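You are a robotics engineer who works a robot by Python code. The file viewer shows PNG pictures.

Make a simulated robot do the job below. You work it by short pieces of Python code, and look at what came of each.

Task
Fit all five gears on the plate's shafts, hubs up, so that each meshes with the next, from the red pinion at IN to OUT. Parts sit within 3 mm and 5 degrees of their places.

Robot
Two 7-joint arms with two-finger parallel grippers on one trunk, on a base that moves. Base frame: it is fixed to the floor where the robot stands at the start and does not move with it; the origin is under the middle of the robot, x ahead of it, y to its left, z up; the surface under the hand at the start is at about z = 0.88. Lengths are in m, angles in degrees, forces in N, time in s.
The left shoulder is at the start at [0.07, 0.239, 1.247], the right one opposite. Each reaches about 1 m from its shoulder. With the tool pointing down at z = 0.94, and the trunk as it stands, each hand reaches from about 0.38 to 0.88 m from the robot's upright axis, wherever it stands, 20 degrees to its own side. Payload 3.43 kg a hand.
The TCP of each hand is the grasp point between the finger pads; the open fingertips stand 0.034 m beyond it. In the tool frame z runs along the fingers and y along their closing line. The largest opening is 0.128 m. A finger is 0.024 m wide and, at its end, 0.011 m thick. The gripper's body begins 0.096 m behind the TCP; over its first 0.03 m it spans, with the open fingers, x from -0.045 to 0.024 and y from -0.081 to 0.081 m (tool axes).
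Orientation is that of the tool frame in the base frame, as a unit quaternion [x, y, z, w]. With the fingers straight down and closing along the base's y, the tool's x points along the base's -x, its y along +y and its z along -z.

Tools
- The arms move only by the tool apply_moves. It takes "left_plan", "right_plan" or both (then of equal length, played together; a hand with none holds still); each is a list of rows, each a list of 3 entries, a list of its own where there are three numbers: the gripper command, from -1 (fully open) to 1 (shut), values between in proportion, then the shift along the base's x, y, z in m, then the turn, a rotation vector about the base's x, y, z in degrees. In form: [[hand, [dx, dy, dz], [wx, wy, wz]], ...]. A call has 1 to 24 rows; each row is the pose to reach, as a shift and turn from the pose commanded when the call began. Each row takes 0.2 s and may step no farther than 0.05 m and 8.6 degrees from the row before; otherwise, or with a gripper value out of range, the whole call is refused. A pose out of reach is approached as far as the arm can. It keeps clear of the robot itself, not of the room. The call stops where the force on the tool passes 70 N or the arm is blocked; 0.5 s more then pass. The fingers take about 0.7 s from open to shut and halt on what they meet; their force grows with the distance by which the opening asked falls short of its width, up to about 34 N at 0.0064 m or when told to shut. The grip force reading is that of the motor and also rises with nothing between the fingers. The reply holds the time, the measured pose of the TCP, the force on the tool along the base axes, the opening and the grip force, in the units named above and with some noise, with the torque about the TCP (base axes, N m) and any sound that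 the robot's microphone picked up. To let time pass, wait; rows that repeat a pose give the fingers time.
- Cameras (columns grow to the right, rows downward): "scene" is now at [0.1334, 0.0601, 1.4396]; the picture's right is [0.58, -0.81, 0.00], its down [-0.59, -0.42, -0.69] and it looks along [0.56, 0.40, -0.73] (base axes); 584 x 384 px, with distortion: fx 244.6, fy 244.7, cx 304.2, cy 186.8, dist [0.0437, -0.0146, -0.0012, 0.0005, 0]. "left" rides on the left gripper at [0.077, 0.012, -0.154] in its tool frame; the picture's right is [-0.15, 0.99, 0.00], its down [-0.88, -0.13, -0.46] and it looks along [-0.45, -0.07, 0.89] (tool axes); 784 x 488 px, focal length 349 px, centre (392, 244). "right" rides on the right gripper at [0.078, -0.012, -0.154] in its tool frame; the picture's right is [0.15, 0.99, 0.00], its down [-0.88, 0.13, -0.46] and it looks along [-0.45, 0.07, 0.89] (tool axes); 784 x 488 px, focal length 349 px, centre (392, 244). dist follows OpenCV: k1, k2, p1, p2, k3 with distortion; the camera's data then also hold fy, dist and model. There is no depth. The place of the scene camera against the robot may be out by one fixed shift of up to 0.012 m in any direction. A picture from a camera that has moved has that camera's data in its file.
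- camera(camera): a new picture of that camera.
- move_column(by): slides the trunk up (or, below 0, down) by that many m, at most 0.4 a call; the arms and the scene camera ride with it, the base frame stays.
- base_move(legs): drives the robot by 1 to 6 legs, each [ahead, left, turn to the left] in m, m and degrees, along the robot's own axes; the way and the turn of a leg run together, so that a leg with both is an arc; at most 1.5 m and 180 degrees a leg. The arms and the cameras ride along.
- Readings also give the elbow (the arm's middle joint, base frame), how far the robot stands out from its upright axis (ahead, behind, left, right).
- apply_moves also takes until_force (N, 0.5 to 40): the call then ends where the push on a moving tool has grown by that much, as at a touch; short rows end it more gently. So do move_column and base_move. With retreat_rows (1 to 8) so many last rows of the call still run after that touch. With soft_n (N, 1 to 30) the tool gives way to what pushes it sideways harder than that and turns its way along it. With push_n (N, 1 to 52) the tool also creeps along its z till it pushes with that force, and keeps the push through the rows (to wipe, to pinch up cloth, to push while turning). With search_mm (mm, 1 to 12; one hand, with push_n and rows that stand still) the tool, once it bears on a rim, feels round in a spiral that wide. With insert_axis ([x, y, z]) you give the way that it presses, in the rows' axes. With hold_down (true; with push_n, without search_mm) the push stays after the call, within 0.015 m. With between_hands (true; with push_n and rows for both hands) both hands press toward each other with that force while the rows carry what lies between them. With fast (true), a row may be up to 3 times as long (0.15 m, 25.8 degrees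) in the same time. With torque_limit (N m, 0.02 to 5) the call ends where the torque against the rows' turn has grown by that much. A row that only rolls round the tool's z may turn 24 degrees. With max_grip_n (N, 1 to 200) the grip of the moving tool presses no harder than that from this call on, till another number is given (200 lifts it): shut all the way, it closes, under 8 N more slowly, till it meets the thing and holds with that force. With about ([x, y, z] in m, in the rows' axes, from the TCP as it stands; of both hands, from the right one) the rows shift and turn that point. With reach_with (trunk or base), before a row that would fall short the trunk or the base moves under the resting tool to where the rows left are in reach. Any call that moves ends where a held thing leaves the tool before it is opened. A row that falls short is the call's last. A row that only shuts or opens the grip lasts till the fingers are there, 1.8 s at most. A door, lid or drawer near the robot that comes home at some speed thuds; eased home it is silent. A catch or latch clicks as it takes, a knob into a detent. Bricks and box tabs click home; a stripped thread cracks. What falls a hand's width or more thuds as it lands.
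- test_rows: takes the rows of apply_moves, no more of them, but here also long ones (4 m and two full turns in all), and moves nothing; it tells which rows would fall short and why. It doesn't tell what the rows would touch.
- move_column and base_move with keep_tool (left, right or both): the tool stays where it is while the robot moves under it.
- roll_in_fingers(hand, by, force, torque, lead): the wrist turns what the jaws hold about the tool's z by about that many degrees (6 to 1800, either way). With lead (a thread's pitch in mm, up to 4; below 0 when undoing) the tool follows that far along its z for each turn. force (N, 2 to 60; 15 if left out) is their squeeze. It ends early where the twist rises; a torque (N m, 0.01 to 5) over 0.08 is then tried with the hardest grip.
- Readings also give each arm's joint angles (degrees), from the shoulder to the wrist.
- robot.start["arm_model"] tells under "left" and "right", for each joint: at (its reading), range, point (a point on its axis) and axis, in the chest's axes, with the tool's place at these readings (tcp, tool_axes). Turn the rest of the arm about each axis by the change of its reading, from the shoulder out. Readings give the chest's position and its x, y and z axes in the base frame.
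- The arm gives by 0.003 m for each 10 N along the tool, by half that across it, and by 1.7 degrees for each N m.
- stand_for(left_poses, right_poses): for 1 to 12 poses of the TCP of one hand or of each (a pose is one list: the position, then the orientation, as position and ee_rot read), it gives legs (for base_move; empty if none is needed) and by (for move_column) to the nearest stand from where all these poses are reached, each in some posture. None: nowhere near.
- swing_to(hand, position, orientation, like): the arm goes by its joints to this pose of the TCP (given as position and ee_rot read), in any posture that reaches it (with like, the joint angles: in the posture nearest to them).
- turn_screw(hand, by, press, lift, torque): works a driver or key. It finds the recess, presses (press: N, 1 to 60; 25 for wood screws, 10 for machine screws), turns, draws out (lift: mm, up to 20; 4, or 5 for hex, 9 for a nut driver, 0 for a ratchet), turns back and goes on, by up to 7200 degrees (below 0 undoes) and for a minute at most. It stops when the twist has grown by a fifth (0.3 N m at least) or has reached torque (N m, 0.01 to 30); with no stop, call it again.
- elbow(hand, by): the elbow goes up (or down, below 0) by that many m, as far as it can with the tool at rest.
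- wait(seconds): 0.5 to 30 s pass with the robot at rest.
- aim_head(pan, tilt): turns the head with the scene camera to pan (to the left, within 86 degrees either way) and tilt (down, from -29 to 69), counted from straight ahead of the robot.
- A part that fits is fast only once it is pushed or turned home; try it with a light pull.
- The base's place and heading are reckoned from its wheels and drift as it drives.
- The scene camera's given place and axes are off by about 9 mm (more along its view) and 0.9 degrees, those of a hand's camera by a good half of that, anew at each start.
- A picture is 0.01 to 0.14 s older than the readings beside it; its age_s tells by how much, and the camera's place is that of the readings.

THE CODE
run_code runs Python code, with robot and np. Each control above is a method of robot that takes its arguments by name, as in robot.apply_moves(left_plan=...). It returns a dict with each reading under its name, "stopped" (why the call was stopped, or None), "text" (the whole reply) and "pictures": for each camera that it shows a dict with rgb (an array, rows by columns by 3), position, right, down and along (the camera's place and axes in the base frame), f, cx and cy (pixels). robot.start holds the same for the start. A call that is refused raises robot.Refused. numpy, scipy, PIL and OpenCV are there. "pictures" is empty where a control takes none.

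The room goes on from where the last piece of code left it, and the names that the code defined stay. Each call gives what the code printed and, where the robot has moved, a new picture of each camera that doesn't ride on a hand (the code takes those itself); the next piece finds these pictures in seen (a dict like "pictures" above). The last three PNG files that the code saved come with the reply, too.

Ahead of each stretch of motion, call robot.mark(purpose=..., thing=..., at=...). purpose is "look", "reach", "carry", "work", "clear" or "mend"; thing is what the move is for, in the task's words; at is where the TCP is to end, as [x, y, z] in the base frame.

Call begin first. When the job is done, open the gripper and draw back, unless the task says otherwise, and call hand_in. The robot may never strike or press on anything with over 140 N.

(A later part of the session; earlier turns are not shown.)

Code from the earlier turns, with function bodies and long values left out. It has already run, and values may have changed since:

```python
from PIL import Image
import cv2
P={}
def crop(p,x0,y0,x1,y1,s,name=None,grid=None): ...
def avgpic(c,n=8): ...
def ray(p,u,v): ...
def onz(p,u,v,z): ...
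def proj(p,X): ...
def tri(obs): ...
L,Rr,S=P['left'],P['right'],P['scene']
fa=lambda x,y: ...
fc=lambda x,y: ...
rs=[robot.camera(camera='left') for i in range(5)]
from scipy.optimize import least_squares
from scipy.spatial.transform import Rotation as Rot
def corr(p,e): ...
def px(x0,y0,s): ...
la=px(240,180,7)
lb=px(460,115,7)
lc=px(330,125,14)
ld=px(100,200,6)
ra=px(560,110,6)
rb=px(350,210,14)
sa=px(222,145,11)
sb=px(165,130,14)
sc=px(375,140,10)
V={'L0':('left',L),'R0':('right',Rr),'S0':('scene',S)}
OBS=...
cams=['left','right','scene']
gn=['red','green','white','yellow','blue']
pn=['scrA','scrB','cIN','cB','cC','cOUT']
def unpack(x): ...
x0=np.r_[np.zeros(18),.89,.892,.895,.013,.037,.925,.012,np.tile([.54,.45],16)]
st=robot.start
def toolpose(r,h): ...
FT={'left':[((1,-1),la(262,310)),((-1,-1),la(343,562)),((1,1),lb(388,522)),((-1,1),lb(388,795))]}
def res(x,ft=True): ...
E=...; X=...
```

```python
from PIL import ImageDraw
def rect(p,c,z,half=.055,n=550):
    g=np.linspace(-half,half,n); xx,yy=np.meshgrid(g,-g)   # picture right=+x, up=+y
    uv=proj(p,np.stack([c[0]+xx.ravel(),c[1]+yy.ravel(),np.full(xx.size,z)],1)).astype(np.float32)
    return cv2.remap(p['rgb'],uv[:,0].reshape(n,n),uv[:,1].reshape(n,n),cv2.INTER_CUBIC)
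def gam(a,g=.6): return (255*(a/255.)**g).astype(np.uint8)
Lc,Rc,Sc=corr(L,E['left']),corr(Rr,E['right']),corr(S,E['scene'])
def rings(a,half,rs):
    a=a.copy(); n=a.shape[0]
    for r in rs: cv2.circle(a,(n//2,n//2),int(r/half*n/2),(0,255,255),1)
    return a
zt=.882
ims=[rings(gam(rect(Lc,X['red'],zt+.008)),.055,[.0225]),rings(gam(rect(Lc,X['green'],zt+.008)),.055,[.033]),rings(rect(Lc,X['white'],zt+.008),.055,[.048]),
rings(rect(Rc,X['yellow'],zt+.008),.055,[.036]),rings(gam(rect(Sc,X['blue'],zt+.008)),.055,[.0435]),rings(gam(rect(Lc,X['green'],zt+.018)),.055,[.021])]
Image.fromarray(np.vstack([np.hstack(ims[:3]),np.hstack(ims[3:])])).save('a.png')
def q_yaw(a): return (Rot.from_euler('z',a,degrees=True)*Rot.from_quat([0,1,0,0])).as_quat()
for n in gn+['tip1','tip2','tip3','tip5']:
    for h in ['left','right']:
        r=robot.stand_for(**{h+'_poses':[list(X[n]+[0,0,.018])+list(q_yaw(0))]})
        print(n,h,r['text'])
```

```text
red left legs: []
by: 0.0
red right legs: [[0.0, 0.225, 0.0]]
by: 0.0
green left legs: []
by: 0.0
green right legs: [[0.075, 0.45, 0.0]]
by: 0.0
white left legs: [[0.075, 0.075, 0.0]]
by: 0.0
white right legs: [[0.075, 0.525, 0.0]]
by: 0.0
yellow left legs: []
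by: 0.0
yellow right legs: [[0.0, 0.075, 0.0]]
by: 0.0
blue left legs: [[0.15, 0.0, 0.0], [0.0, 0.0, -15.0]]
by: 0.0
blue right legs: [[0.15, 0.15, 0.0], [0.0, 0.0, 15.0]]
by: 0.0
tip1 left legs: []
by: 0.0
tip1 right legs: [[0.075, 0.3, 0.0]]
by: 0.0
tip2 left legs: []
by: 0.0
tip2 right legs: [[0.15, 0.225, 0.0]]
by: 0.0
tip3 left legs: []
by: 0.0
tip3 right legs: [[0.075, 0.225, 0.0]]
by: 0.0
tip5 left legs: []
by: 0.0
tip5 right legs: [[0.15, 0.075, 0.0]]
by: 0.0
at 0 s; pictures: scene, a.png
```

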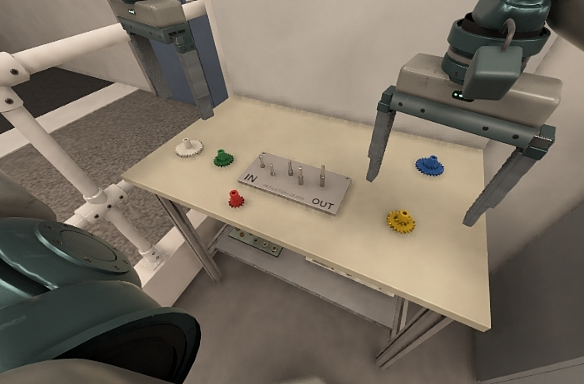

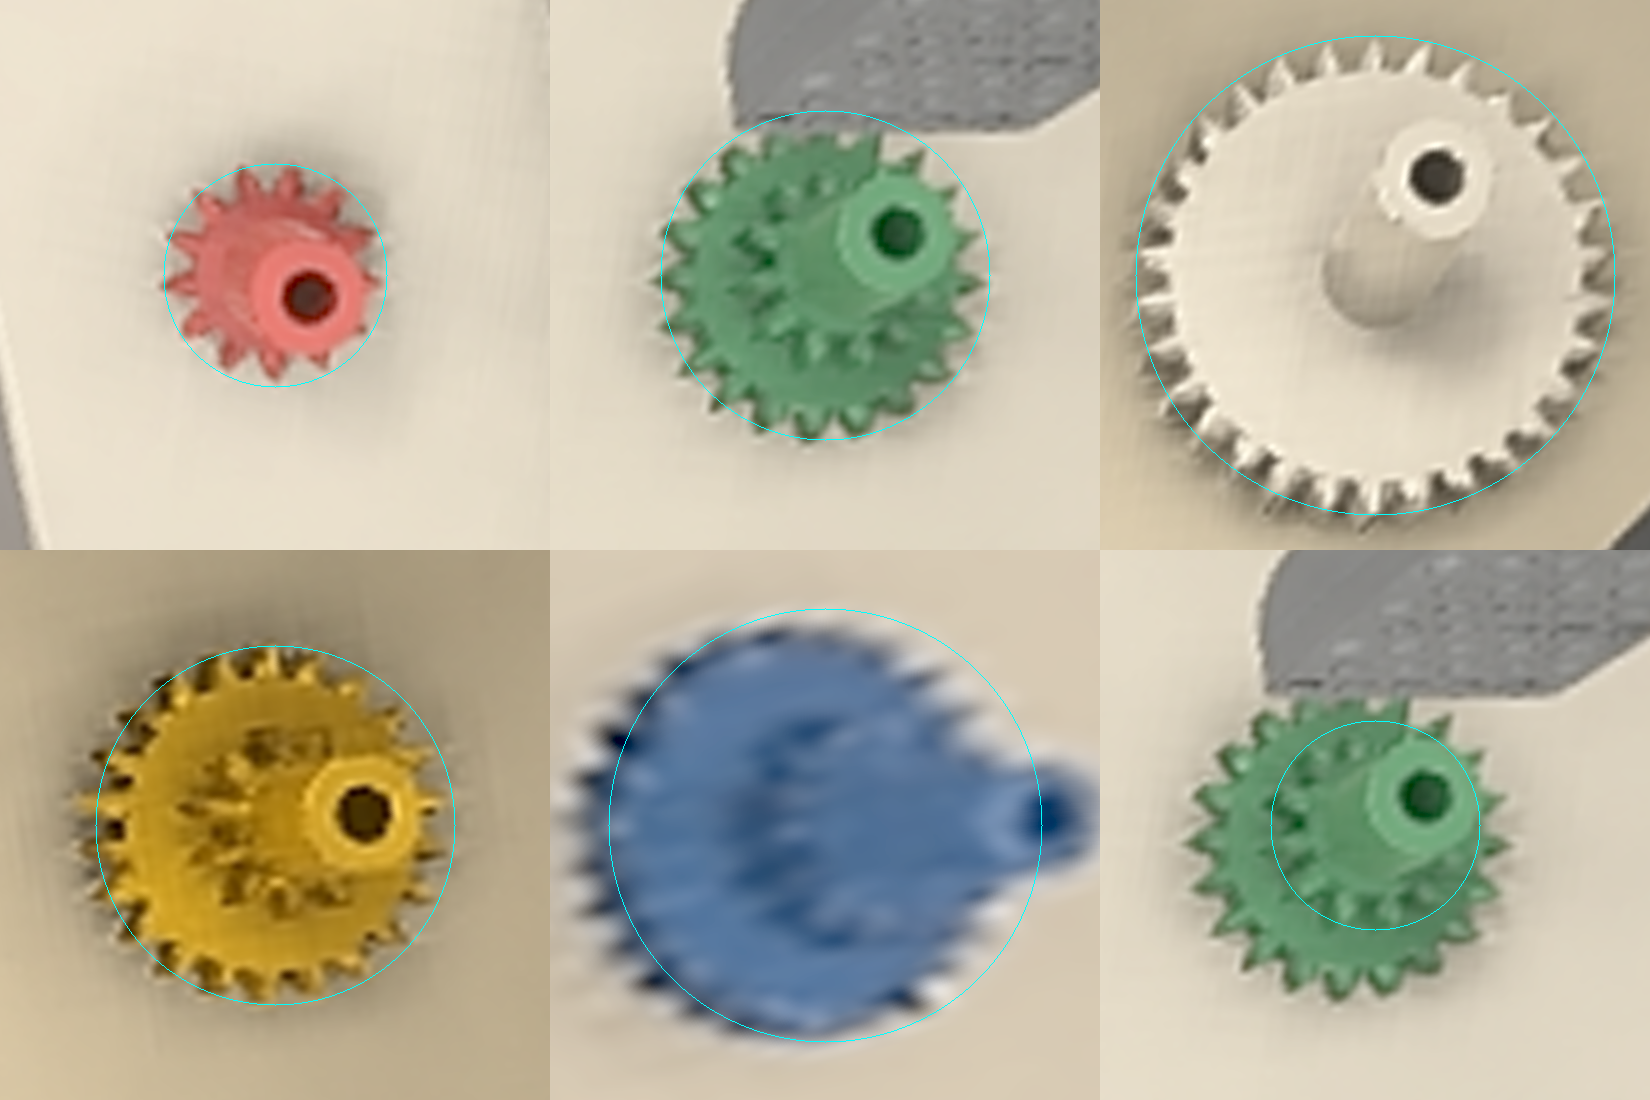

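```python
def pose(n,dz,yaw): return list(X[n]+[0,0,dz])+list(q_yaw(yaw))
for yaw in [0,-20,20]:
    r=robot.stand_for(left_poses=[pose(n,.018,yaw) for n in gn]+[pose('tip%d'%i,.04,yaw) for i in range(1,6)])
    print(yaw,r['text'])
r=robot.stand_for(left_poses=[pose(n,.018,0) for n in ['red','green','white']]+[pose('tip%d'%i,.04,0) for i in [1,4,5]],right_poses=[pose(n,.018,0) for n in ['yellow','blue']]+[pose('tip%d'%i,.04,0) for i in [2,3]])
print(r['text'])
for n in gn:
    d=X[n]+[0,0,.018]-np.array(st['left_position'])
    print(n,robot.test_rows(left_plan=[[-1,list(d),[0,0,0]]])['text'])
# bench edge, base outline
for uv in [(0,248),(300,122),(590,2),(688,5),(688,290),(100,392)]: print('bench',onz(Lc,*uv,.88))
for uv in [(220,126),(784,88)]: print('benchR',onz(Rc,*uv,.88))
for uv in [(122,175),(490,328),(485,150),(234,96)]: print('benchS',onz(Sc,*uv,.88))
for uv in [(165,97),(245,88),(285,12),(78,40)]: print('base',onz(Lc,*uv,.3))
crop(S,0,0,584,384,3,'a.png')
```

```text
0 legs: [[0.15, 0.0, 0.0], [0.0, 0.0, -15.0]]
by: 0.1
-20 legs: [[0.15, 0.0, 0.0], [0.0, 0.0, -15.0]]
by: 0.1
20 legs: [[0.15, 0.0, 0.0], [0.0, 0.0, -15.0]]
by: 0.1
legs: [[0.15, 0.075, 0.0], [0.0, 0.0, 30.0]]
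by: 0.0
red every row is in reach
green every row is in reach
white every row is in reach
yellow left hand would fall short: row 1 (row 1: joint 1, 2 at its end (1 is at the shoulder); short by 0.113 m and 0.0 degrees; another posture of the arm reaches the last pose; with reach_with the robot looks for a place from which the rows are in reach)
blue left hand would fall short: row 1 (row 1: joint 1, 2 at its end (1 is at the shoulder); short by 0.258 m and 0.0 degrees; no clear posture reaches the last pose from here; it does with the base 0.1 m ahead and 0.0 to the left; it does with the tool turned by [0.0, -30.0, 0.0] degrees about the base axes; with reach_with the robot looks for a place from which the rows are in reach)
bench [ 0.4453 -0.0626  0.88  ]
bench [0.3416 0.4294 0.88  ]
bench [0.2698 0.7784 0.88  ]
bench [0.2895 0.8852 0.88  ]
bench [0.685  0.9695 0.88  ]
bench [ 0.7544 -0.0785  0.88  ]
benchR [ 0.4595 -0.1373  0.88  ]
benchR [0.3215 0.5339 0.88  ]
benchS [0.2514 0.8667 0.88  ]
benchS [ 0.461  -0.1418  0.88  ]
benchS [ 1.0506 -0.0264  0.88  ]
benchS [0.8189 0.9744 0.88  ]
base [ 0.2742 -0.0767  0.3   ]
base [0.287  0.1492 0.3   ]
base [0.1361 0.3081 0.3   ]
base [ 0.111  -0.2378  0.3   ]
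at 0 s; pictures: scene, a.png
```

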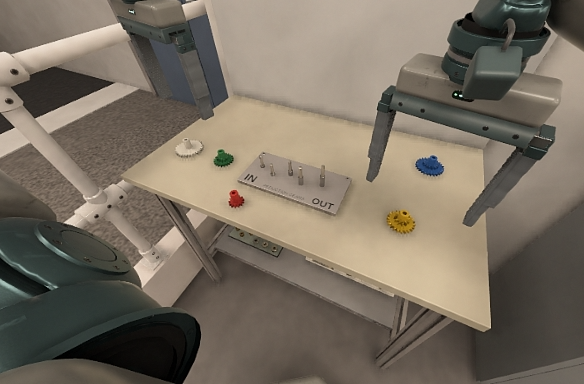

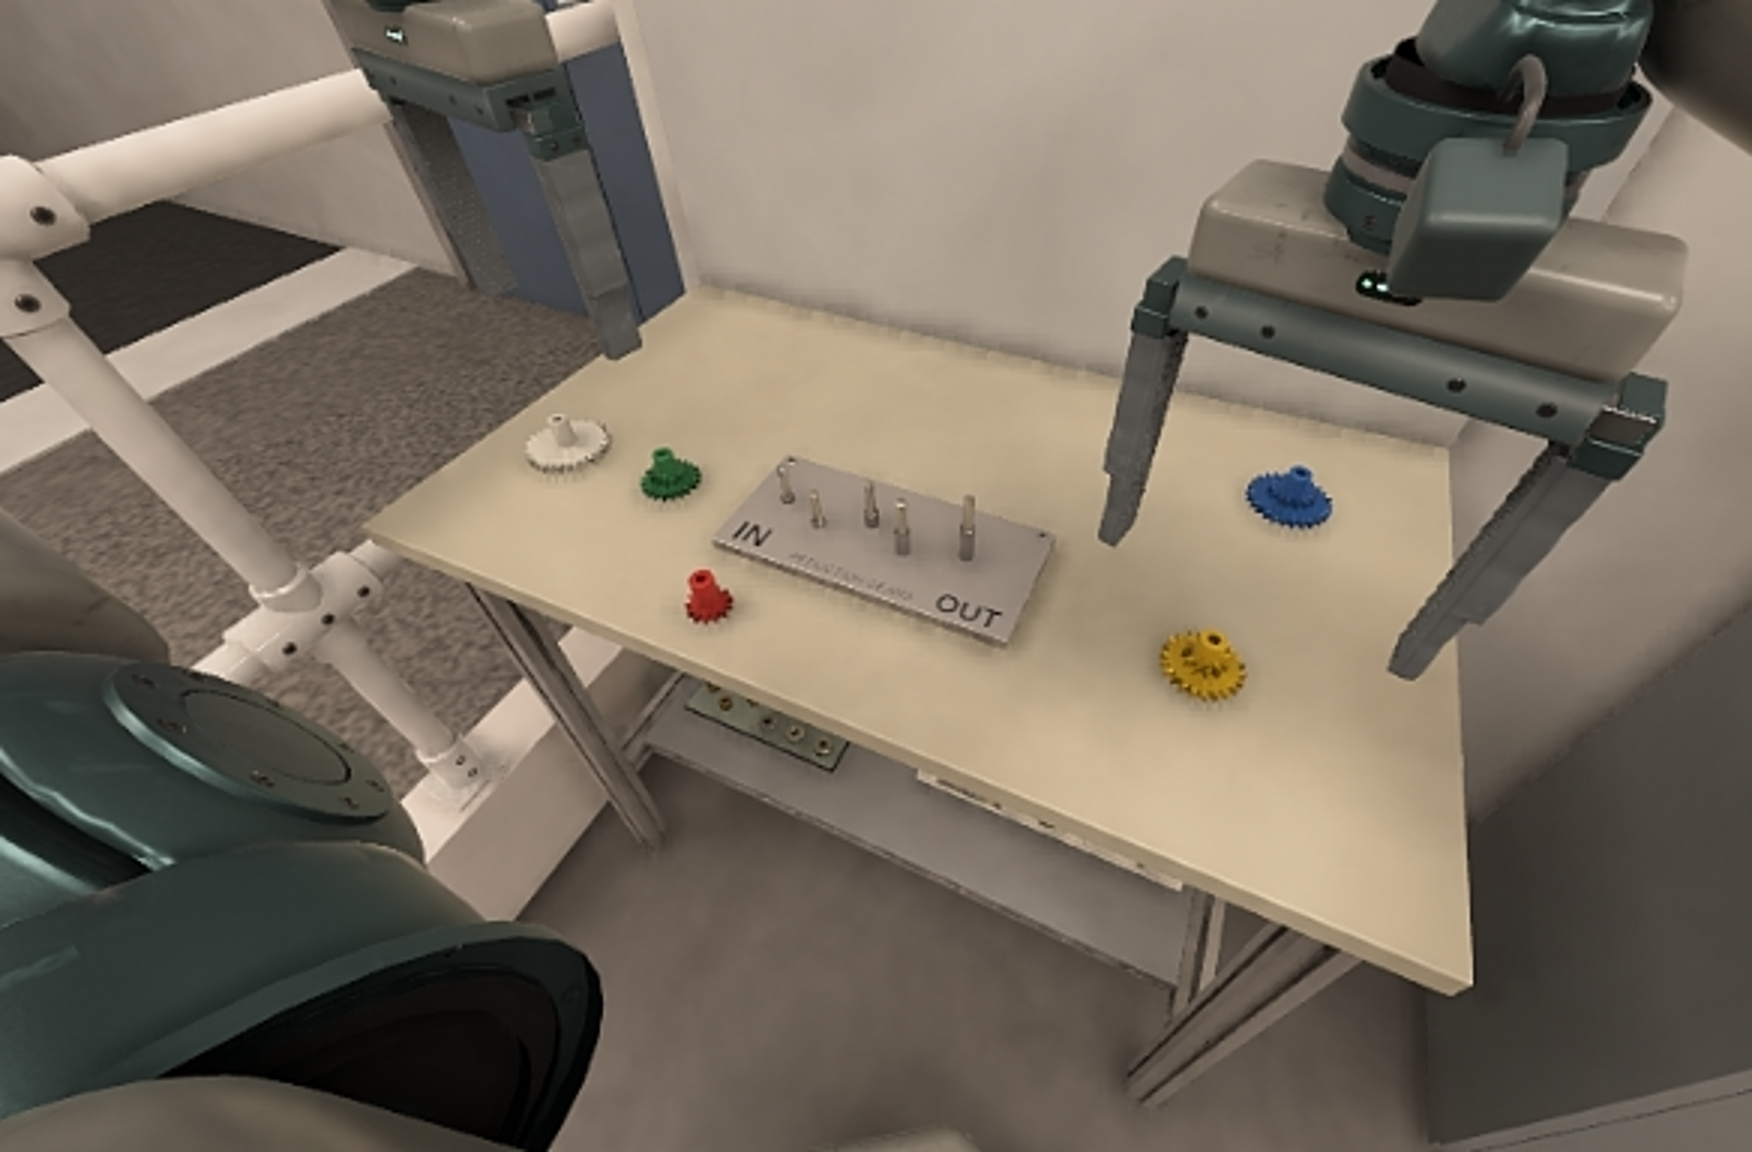

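```python
AM=st['arm_model']
def fk(h,q):
    m=AM[h]; M=np.eye(3); t=np.zeros(3); pts=[]
    for i in range(7):
        a=np.array(m['axis'][i]);a/=np.linalg.norm(a);p=np.array(m['point'][i])
        pts.append(M@p+t)
        Ri=Rot.from_rotvec(a*np.radians(q[i]-m['at'][i])).as_matrix()
        t=t+M@(p-Ri@p); M=M@Ri
    return M@np.array(m['tcp'])+t, M@np.array(m['tool_axes']).T, np.array(pts)
def ik(h,pos,yaw,stand,q0,ez=0.0):
    Rb=Rot.from_euler('z',stand[2],degrees=True).as_matrix(); c=np.array([stand[0]+.003,stand[1]+.002,1.246+stand[3]])
    p=Rb.T@(np.array(pos)-c); Mt=Rb.T@Rot.from_quat(q_yaw(yaw)).as_matrix(); rg=np.array(AM[h]['range'])
    def f(q):
        t,M,pts=fk(h,q)
        return np.r_[(t-p)*1000,Rot.from_matrix(M@Mt.T).as_rotvec()*300,0.5*((q-rg.mean(1))/(rg[:,1]-rg[:,0])*2)**4,(pts[3][2]-ez)*1]
    s=least_squares(f,np.clip(q0,rg[:,0]+1,rg[:,1]-1),bounds=(rg[:,0],rg[:,1]))
    return s.x.round(0),round(np.linalg.norm(s.fun[:6]),1),(Rb@fk(h,s.x)[2][3]+c).round(2)
qL=np.array([80,45,70,90,80,-90,0.]); qR=np.array(AM['right']['at'])
for stand in [(0.12,0,-10,0),(0.11,0.0,0,0)]:
    print('A',stand)
    for n in gn+['tip1','tip5']: print(n,*ik('left',X[n]+[0,0,.018],0,stand,qL))
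for stand in [(0.12,.2,10,0)]:
    print('B',stand)
    for n in ['red','green','white','tip1','tip5']: print(n,*ik('left',X[n]+[0,0,.018],0,stand,np.array(AM['left']['at'])))
    for n in ['yellow','blue','tip2','tip3']: print(n,*ik('right',X[n]+[0,0,.018],0,stand,qR))
print('leg',onz(Sc,1145/3,1098/3,0),onz(Sc,655/3,845/3,0),'cab',onz(Sc,1440/3,1142/3,0))
for z in [.15,.25,.35]: print('shelf',onz(Sc,650/3,750/3,z),onz(Sc,1175/3,985/3,z))
```

```text
A (0.12, 0, -10, 0)
red [ -58.   48.   63.  142.   76. -106.   23.] 0.0 [0.08 0.59 1.09]
green [ -51.   59.   62.  106.   74. -103.   -2.] 0.0 [0.16 0.62 1.11]
white [ -48.   62.   67.   79.   68. -102.  -27.] 0.0 [0.18 0.63 1.12]
yellow [  89.   42. -102.  129.   82.  -80.   98.] 0.0 [0.61 0.42 1.24]
blue [ 88.  32. -98.  77.  91. -81.  55.] 0.0 [0.64 0.35 1.23]
tip1 [ -46.   68.   50.  122.   78. -100.   25.] 0.0 [0.22 0.64 1.14]
tip5 [ 86.  80. -91. 135.  87. -87.  65.] 0.0 [0.4  0.62 1.24]
A (0.11, 0.0, 0, 0)
red [-47.  67.  45. 140.  77. -99.  32.] 0.0 [0.09 0.64 1.13]
green [-37.  76.  38. 103.  79. -93.   4.] 0.0 [0.15 0.66 1.16]
white [-35.  77.  40.  78.  78. -92. -21.] 0.0 [0.16 0.66 1.17]
yellow [  90.   29. -102.  120.   84.  -79.   91.] 0.0 [0.57 0.42 1.24]
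blue [ 87.  15. -98.  61.  92. -81.  46.] 0.0 [0.6  0.32 1.22]
tip1 [ 63.  88. -72. 117.  85. -83.  30.] 0.0 [0.23 0.67 1.23]
tip5 [ 93.  64. -98. 127.  88. -85.  63.] 0.0 [0.39 0.61 1.26]
B (0.12, 0.2, 10, 0)
red [ 66.  56. -80. 144.  80. -95.  76.] 44.4 [0.33 0.82 1.15]
green [-48. 122.  20. 127.  89. -52.  46.] 0.0 [0.28 0.83 1.38]
white [ 65.  86. -76. 113.  85. -81.  17.] 0.0 [0.13 0.88 1.23]
tip1 [-61. 138.  39. 129.  90. -53.  67.] 0.0 [0.4  0.76 1.39]
tip5 [-66. 147.  60. 128.  96. -57.  79.] 80.7 [0.45 0.71 1.39]
yellow [  90.   45. -103.  130.  -99.   80.  -84.] 0.0 [ 0.6  -0.24  1.24]
blue [  89.   32. -100.   77.  -88.   80. -125.] 0.0 [ 0.64 -0.15  1.24]
tip2 [ 90. -11. -99.  92. -90.  81. -68.] 0.0 [0.62 0.16 1.24]
tip3 [  92.   -4. -100.   96.  -89.   80.  -70.] 0.0 [0.64 0.11 1.26]
leg [ 0.4976 -0.106   0.    ] [0.3014 0.8214 0.    ] cab [ 0.712 -0.477  0.   ]
shelf [0.3987 0.8932 0.15  ] [ 0.6169 -0.0671  0.15  ]
shelf [0.3788 0.8282 0.25  ] [ 0.5799 -0.0568  0.25  ]
shelf [0.3589 0.7631 0.35  ] [ 0.5429 -0.0466  0.35  ]
at 0 s; pictures: none, as the robot has not moved
```

```python
robot.mark(purpose='reach',thing='the gears and the plate',at=[0.476,0.544,1.199])
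r=robot.base_move(legs=[[0.10,0,0]]); print(r['text']); last=r
L1=avgpic('left'); R1=avgpic('right'); S1=avgpic('scene'); RD={'L1':r}
print(L1['position'],L1['along'],R1['position'])
Image.fromarray(L1['rgb']).save('a.png');Image.fromarray(R1['rgb']).save('b.png')
p0=np.array(r['left_position'])
seq=[('red',.1),('red',.018),('red',.09),('tip1',.07),('tip1',.02),('tip1',.1),('yellow',.1),('yellow',.018),('yellow',.1),('tip2',.1),('blue',.1),('blue',.018),('tip3',.1),('green',.018),('tip4',.1),('white',.018)]
print(robot.test_rows(left_plan=[[0,list(X[n]+[0,0,dz]-p0),[0,0,0]] for n,dz in seq])['text'])
print(robot.test_rows(right_plan=[[-1,[-.05,-.38,0],[0,0,0]]])['text'])
```

```text
clock: 2.0
left_position: [0.4793, 0.5444, 1.1999]
left_ee_rot: [0.0, 1.0, -0.001, 0.0]
left_wrist_force: [-0.1, 0.8, -0.3]
left_torque: [0.0, 0.01, 0.01]
left_width: 0.128
left_finger_force: 0.0
left_joint angles: [18.5, 113.2, -6.7, 115.9, 115.4, -91.6, 21.1]
left_elbow: [0.1517, 0.6341, 1.4137]
right_position: [0.5372, 0.0786, 1.1789]
right_ee_rot: [0.0, 1.0, -0.001, -0.001]
right_wrist_force: [0.2, 0.3, 0.4]
right_torque: [-0.01, -0.04, 0.0]
right_width: 0.1282
right_finger_force: 0.1
right_joint angles: [91.2, 1.4, -63.5, 107.9, -80.2, 114.8, -71.2]
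right_elbow: [0.6026, -0.2225, 1.2697]
trunk travel left (down, up): [-0.727, 0.213]
robot x, y, heading: [0.1025, -0.0015, 0.1]
stands out: [0.568, 0.299, 0.72, 0.309]
chest position: [0.1055, 0.0021, 1.248]
chest axes: [[1.0, 0.0, -0.0022], [0.0, 1.0, -0.0023], [0.0022, 0.0023, 1.0]]
head pan, tilt: [35.7, 46.3]
[0.3985 0.5554 1.353 ] [ 0.4509 -0.0664 -0.8901] [0.4594 0.0667 1.3323]
left hand would fall short: row 7, 8, 9, 10 (row 7: the arm would meet the other arm; short by 0.1 m and 0.0 degrees; another posture of the arm reaches the last pose; with reach_with the robot looks for a place from which the rows are in reach)
every row is in reach
at 2 s; pictures: scene, a.png, b.png
```

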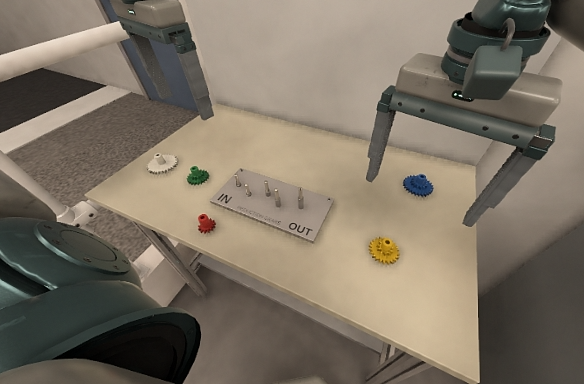

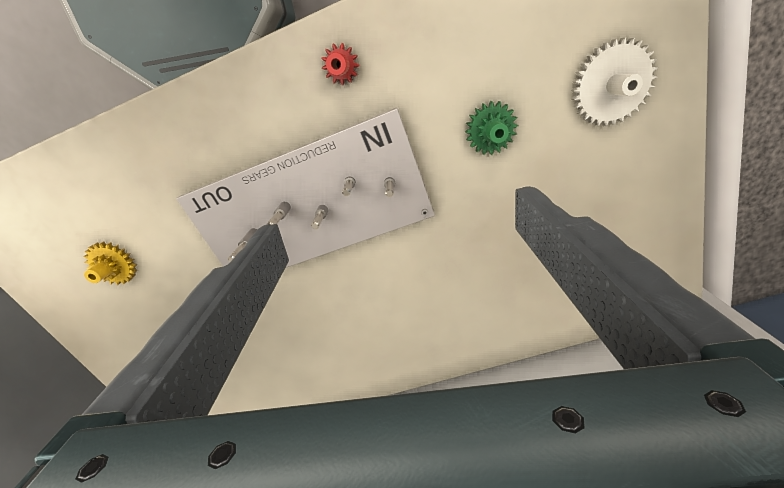

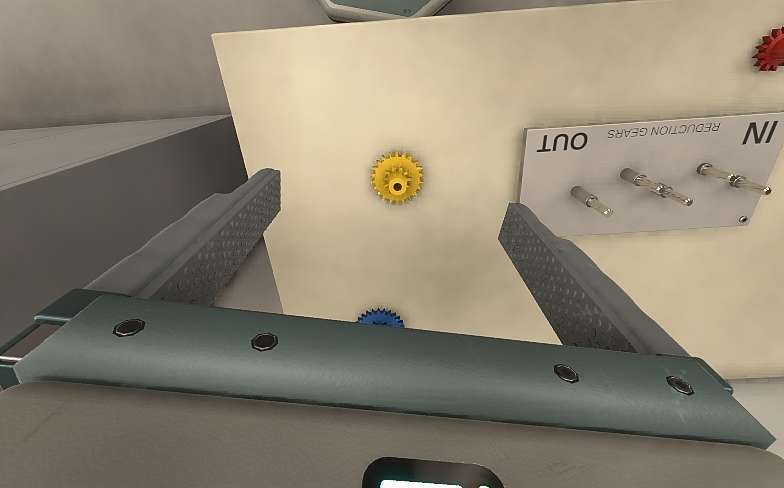

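```python
for dr in [[-.08,-.36,0],[-.1,-.42,0]]:
    print(robot.test_rows(left_plan=[[0,list(X[n]+[0,0,dz]-p0),[0,0,0]] for n,dz in seq],right_plan=[[-1,dr,[0,0,0]]]*len(seq))['text'])
    print(ik('right',np.array(r['right_position'])+dr,0,(0.1,0,0,0),qR))
Rc1=corr(R1,E['right'])
for uv in [(0,0),(0,130),(230,116),(300,0)]: print(onz(Rc1,*uv,0))
for uv in [(0,0),(0,160),(220,145),(300,0)]: print(onz(Rc,*uv,0))
```

```text
every row is in reach
(array([ 124.,   62.,  -95.,  140.,  -60.,   94., -102.]), np.float64(0.0), array([ 0.36, -0.6 ,  1.37]))
every row is in reach
(array([ 128.,   73.,  -97.,  140.,  -60.,  100., -110.]), np.float64(0.0), array([ 0.3 , -0.64,  1.34]))
[ 0.4604 -1.193   0.    ]
[ 0.8822 -1.3397  0.    ]
[ 0.7122 -0.4951  0.    ]
[ 0.3262 -0.2513  0.    ]
[ 0.3544 -1.185   0.    ]
[ 0.8916 -1.3716  0.    ]
[ 0.7175 -0.5345  0.    ]
[ 0.2223 -0.2461  0.    ]
at 2 s; pictures: scene
```

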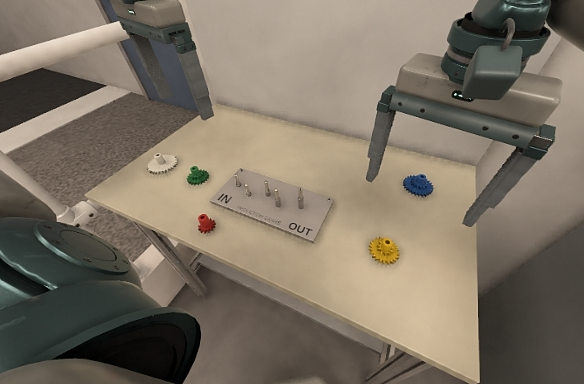

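```python
def gcmd(wd): return float(np.clip(1-2*wd/.128,-1,1))
C=dict(p=np.array([.4788,.5438,1.1995]),yaw=0.,g=-1.)
def mkpath(pts,n,rnd=0.0):
    pts=np.array(pts,float)
    if len(pts)>2 and rnd>0:
        out=[pts[0]]
        for a,b,c in zip(pts[:-2],pts[1:-1],pts[2:]):
            la_,lc_=np.linalg.norm(a-b),np.linalg.norm(c-b)
            A=b+(a-b)/la_*min(rnd,la_/2); B=b+(c-b)/lc_*min(rnd,lc_/2)
            for t in np.linspace(0,1,12): out.append((1-t)**2*A+2*t*(1-t)*b+t*t*B)
        out.append(pts[-1]); pts=np.array(out)
    s=np.r_[0,np.cumsum(np.linalg.norm(np.diff(pts,axis=0),axis=1))]
    t=np.arange(1,n+1)/n; e=.5*t+.5*(3*t*t-2*t**3)
    return np.stack([np.interp(e*s[-1],s,pts[:,k]) for k in range(3)],1),e
def rows(way,n,yaw=None,g=None,rnd=.04):
    P_,e=mkpath([C['p']]+list(way),n,rnd)
    yaw=C['yaw'] if yaw is None else yaw; g=C['g'] if g is None else g
    return [[float(C['g']+(g-C['g'])*min(1,ei*1.5)),[float(v) for v in p-C['p']],[0,0,float((yaw-C['yaw'])*ei)]] for p,ei in zip(P_,e)],yaw,g
LOG=[]
def show(r):
    q=Rot.from_quat(r['left_ee_rot'])*Rot.from_quat(q_yaw(C['yaw'])).inv()
    print('t',r['clock'],'stop',r['stopped'],'| cmd',C['p'],C['yaw'],'pos',r['left_position'],'rot err',q.as_rotvec(degrees=True).round(2),'F',r['left_wrist_force'],'T',r['left_torque'],'w',r['left_width'],r['left_finger_force'],'\n   q',r['left_joint angles'],'chest',r['chest position'])
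    known=('clock','left_','right_','trunk','robot x','stands','chest','head')
    for l in r['text'].splitlines():
        if not l.startswith(known) or 'mean' in l: print('   >',l)
def go(way,n,yaw=None,g=None,rnd=.04,**kw):
    global last
    pl,yaw,g=rows(way,n,yaw,g,rnd)
    r=robot.apply_moves(left_plan=pl,**kw); last=r
    C.update(p=np.array(way[-1],float),yaw=yaw,g=g)
    LOG.append((dict(C),r)); show(r); return r
VIEW={}
def snap(name):
    p=avgpic('left'); VIEW[name]=dict(p=p,r=last,C=dict(C)); Image.fromarray(p['rgb']).resize((1568,976),Image.BICUBIC).save(name+'.png'); return p
tgt=np.array([.386,.495,1.015])
robot.mark(purpose='reach',thing='red pinion',at=[.386,.495,.938])
rp,_=mkpath([[0,0,0],[-.07,-.35,0]],10)
r=go([tgt],10,g=gcmd(.05),right_plan=[[-1,[float(v) for v in p],[0,0,0]] for p in rp])
print(r['right_position'],r['right_elbow'],r['left_elbow'],r['pictures'].keys())
p=snap('L2'); print(p['position'],p['along'])
```

```text
t 5.4 stop None | cmd [0.386 0.495 1.015] 0.0 pos [0.3849, 0.494, 1.0167] rot err [-0.11 -0.23  0.  ] F [0.9, 0.0, 0.3] T [0.0, 0.01, 0.03] w 0.0502 0.1 
   q [31.7, 114.4, -47.9, 140.9, 93.0, -65.2, 34.4] chest [0.1045, -0.0003, 1.2462]
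   > left joints allow a turn about the tool's z of: [200.0, -140.0]
   > right joints allow a turn about the tool's z of: [280.0, -80.0]
[0.4655, -0.2725, 1.1807] [0.4098, -0.5884, 1.3148] [0.1128, 0.6413, 1.3901] dict_keys([])
[0.3064 0.5073 1.1698] [ 0.4539 -0.07   -0.8883]
at 5 s; pictures: scene, L2.png
```

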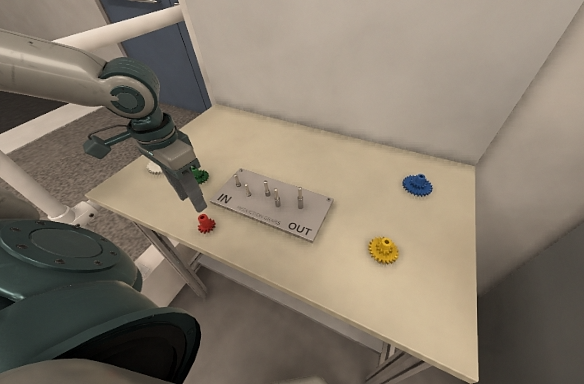

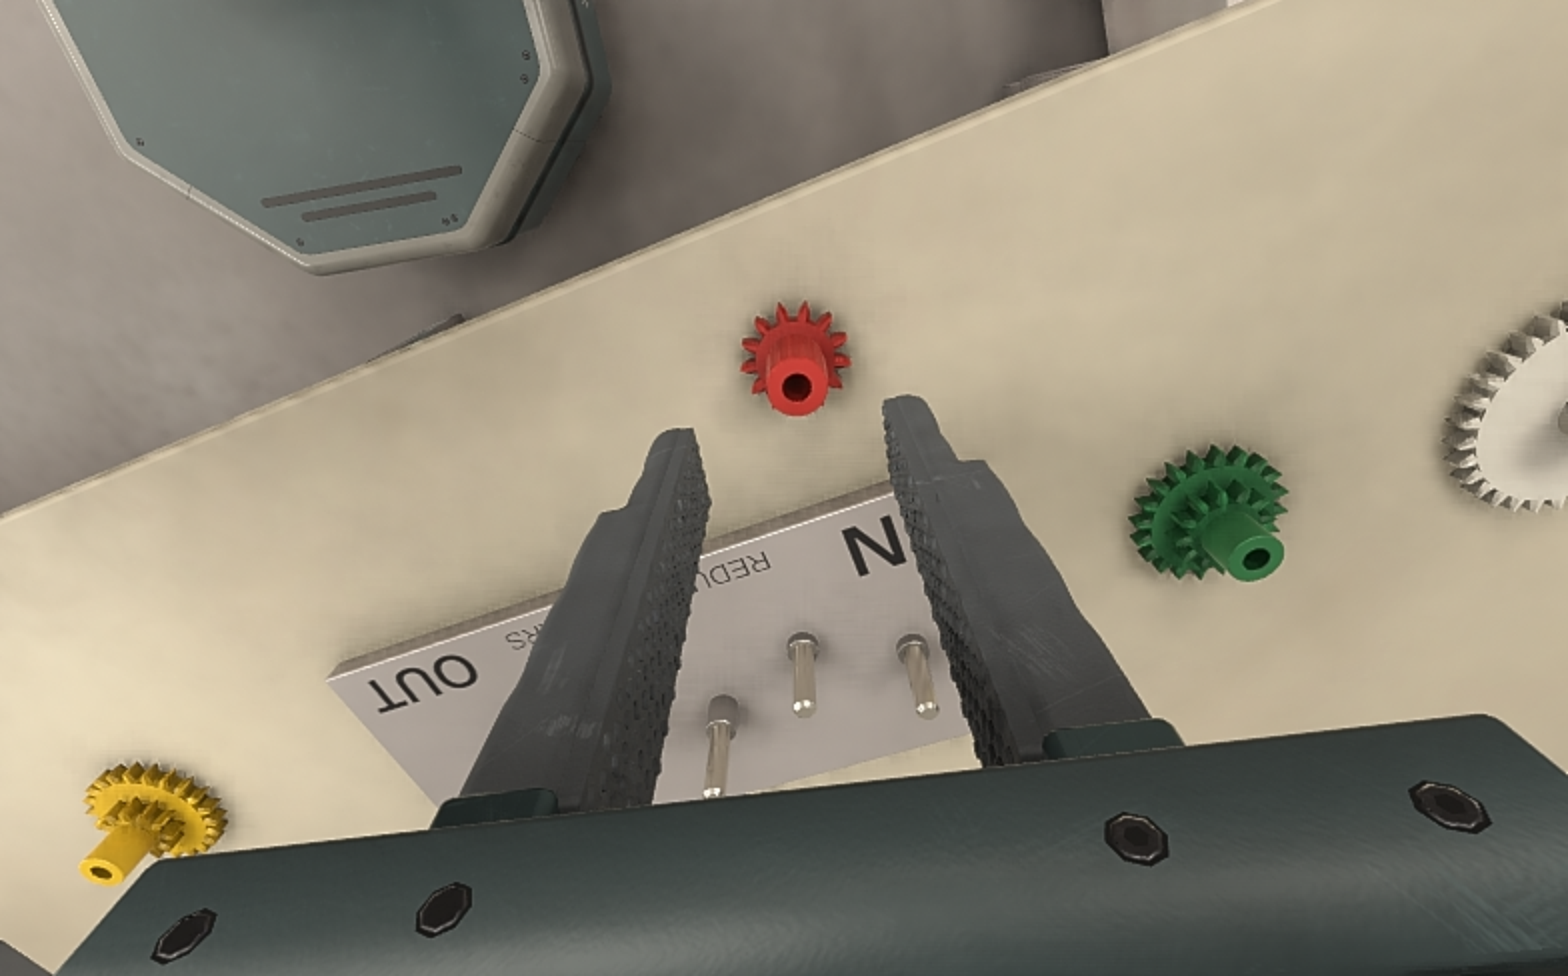

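```python
from scipy import ndimage as ndi
V.update(L1=('left',L1),R1=('right',R1),S1=('scene',S1),L2=('left',VIEW['L2']['p']))
CAM={v:corr(p,E[c]) for v,(c,p) in V.items()}
def blob(q,c,half,kind):
    n=int(half*2/.0002)+1; a=rect(q,c,c[2],half,n).astype(float); g=a.max(2) if kind=='hole' else a.mean(2)
    gs=ndi.gaussian_filter(g,8 if kind=='hole' else 2)
    yy,xx=np.mgrid[:n,:n]; rr=np.hypot(xx-n//2,yy-n//2)*.0002
    k=np.unravel_index(np.argmin(np.where(rr<(.006 if kind=='hole' else kind),gs+rr*(0 if kind=='hole' else 4000),999)),g.shape)
    if kind=='hole':
        cy,cx=k
        for it in range(4):
            r2=np.hypot(xx-cx,yy-cy)*.0002
            hi=np.median(g[(r2>.0068)&(r2<.0092)]); lo=np.percentile(g[r2<.0035],80)
            m=(g<(hi+lo)/2)&(r2<.0075); lab,_=ndi.label(m); m=ndi.binary_fill_holes(lab==lab[k]); cy,cx=ndi.center_of_mass(m)
    else:
        hi=np.percentile(g,70); lo=gs[k]; lab,_=ndi.label(g<(hi*.55+lo*.45)); m=lab==lab[k]; cy,cx=ndi.center_of_mass(m)
    s=2*half/(n-1); Y=np.array([c[0]+(cx-(n-1)/2)*s,c[1]-(cy-(n-1)/2)*s,c[2]])
    vis=a.astype(np.uint8); vis[m^ndi.binary_erosion(m)]=[0,255,255]
    return proj(q,Y)[0],Y,m.sum()*s*s*1e6,cv2.resize(vis,(160,160))
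def montage(ims,name,nc=10):
    h,w=ims[0].shape[:2]; ims=list(ims)+[np.zeros_like(ims[0])]*(-len(ims)%nc)
    Image.fromarray(np.vstack([np.hstack(ims[i:i+nc]) for i in range(0,len(ims),nc)])).save(name)
zp=X['cIN'][2]
for n,uv in dict(I=la(1108,204),N=la(1015,238)).items(): X[n]=onz(CAM['L0'],*uv,zp)
for n,uv in dict(O=(224,194),U=(210.5,200),T=(197,206)).items(): X[n]=onz(CAM['L1'],*uv,zp)
LK=dict(I=.004,N=.004,O=.01,U=.008,T=.005)
def auto(v,names):
    ims=[]
    for n in names:
        uv,Y,ar,vis=blob(CAM[v],X[n],.016,'hole') if n in gn else blob(CAM[v],X[n],.024,LK[n])
        OBS.setdefault(v,{})[n]=uv; print(v,n,uv.round(1),((Y-X[n])*1000).round(1)[:2],round(ar))
        cv2.putText(vis,v+n,(2,12),0,.45,(255,0,255)); ims.append(vis)
    return ims
ims=auto('L0',['red','green','white','yellow','I','N'])+auto('L1',['red','green','white','yellow']+list('INOUT'))+auto('L2',['red','green','yellow']+list('OUT'))+auto('R0',['red','yellow','I','N'])+auto('R1',['yellow']+list('INOUT'))+auto('S1',gn)+auto('S0',gn)
montage(ims,'a.png')
crop(V['L2'][1],340,305,490,405,10,'b.png',10)
crop(R1,555,150,784,235,7,'c.png',10)
```

```text
L0 red [354.2 157.9] [0.1 0. ] 81
L0 green [500.  213.5] [ 0.2 -0.1] 80
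L0 white [619.1 174.6] [0.3 0.1] 79
L0 yellow [126.4 331.9] [ 0.2 -0.2] 75
L0 I [397.9 208.9] [0.4 0.1] 122
L0 N [384.9 213.6] [0.2 0.5] 303
L1 red [335.5  63.5] [0.9 0.5] 83
L1 green [499. 133.] [ 0.3 -0.3] 81
L1 white [632.1  84.7] [ 0.2 -0.8] 80
L1 yellow [ 91.5 276.3] [0.4 3.1] 79
L1 I [386.2 132.7] [0.3 0.4] 128
L1 N [371.9 138.4] [0.1 0.9] 321
L1 O [223.4 193.6] [-0.6 -0.6] 171
L1 U [208.9 198.7] [-2.1 -1.4] 149
L1 T [198.1 206.1] [0.4 1.4] 104
L2 red [398.  193.3] [0.8 2.2] 83
L2 green [627.8 279.2] [0.3 1.3] 83
L2 yellow [ 50.1 435.9] [3.2 0.6] 79
L2 O [227.2 335.5] [ 1.5 -0.5] 177
L2 U [207.4 341. ] [ 0.1 -1.5] 155
L2 T [192.7 349.1] [2.7 1.1] 108
R0 red [751.7 146.3] [0.1 0.2] 84
R0 yellow [385.7 258.2] [-0.1  0.2] 85
R0 I [723.4 208.6] [0.4 2.2] 117
R0 N [708.6 209.4] [0.1 2.1] 298
R1 yellow [397.1 186.5] [-0.7 -1.2] 83
R1 I [771.1 131.6] [-1.  -0.3] 118
R1 N [754.8 132.5] [-1.4 -0.1] 325
R1 O [578.5 140.9] [-2.1 -2.1] 175
R1 U [560.4 141.3] [-3.7 -2.9] 153
R1 T [543.8 145.4] [-1.4 -0.2] 111
S1 red [201.9 216.9] [-1.6  0.3] 74
S1 green [193.2 168. ] [-1.2 -0.3] 84
S1 white [157.2 154.6] [-0.4 -1.1] 74
S1 yellow [387.1 241.7] [-1.  -0.3] 82
S1 blue [421.8 175.9] [ 0.  -0.9] 89
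S0 red [232.9 192.3] [-1.   0.1] 67
S0 green [220.1 150.6] [-0.4 -0.5] 104
S0 white [185.3 139.2] [-0.1 -2. ] 73
S0 yellow [404.3 212.7] [-0.  -0.7] 79
S0 blue [433.2 157. ] [ 0.6 -0.5] 83
at 5 s; pictures: a.png, b.png, c.png
```

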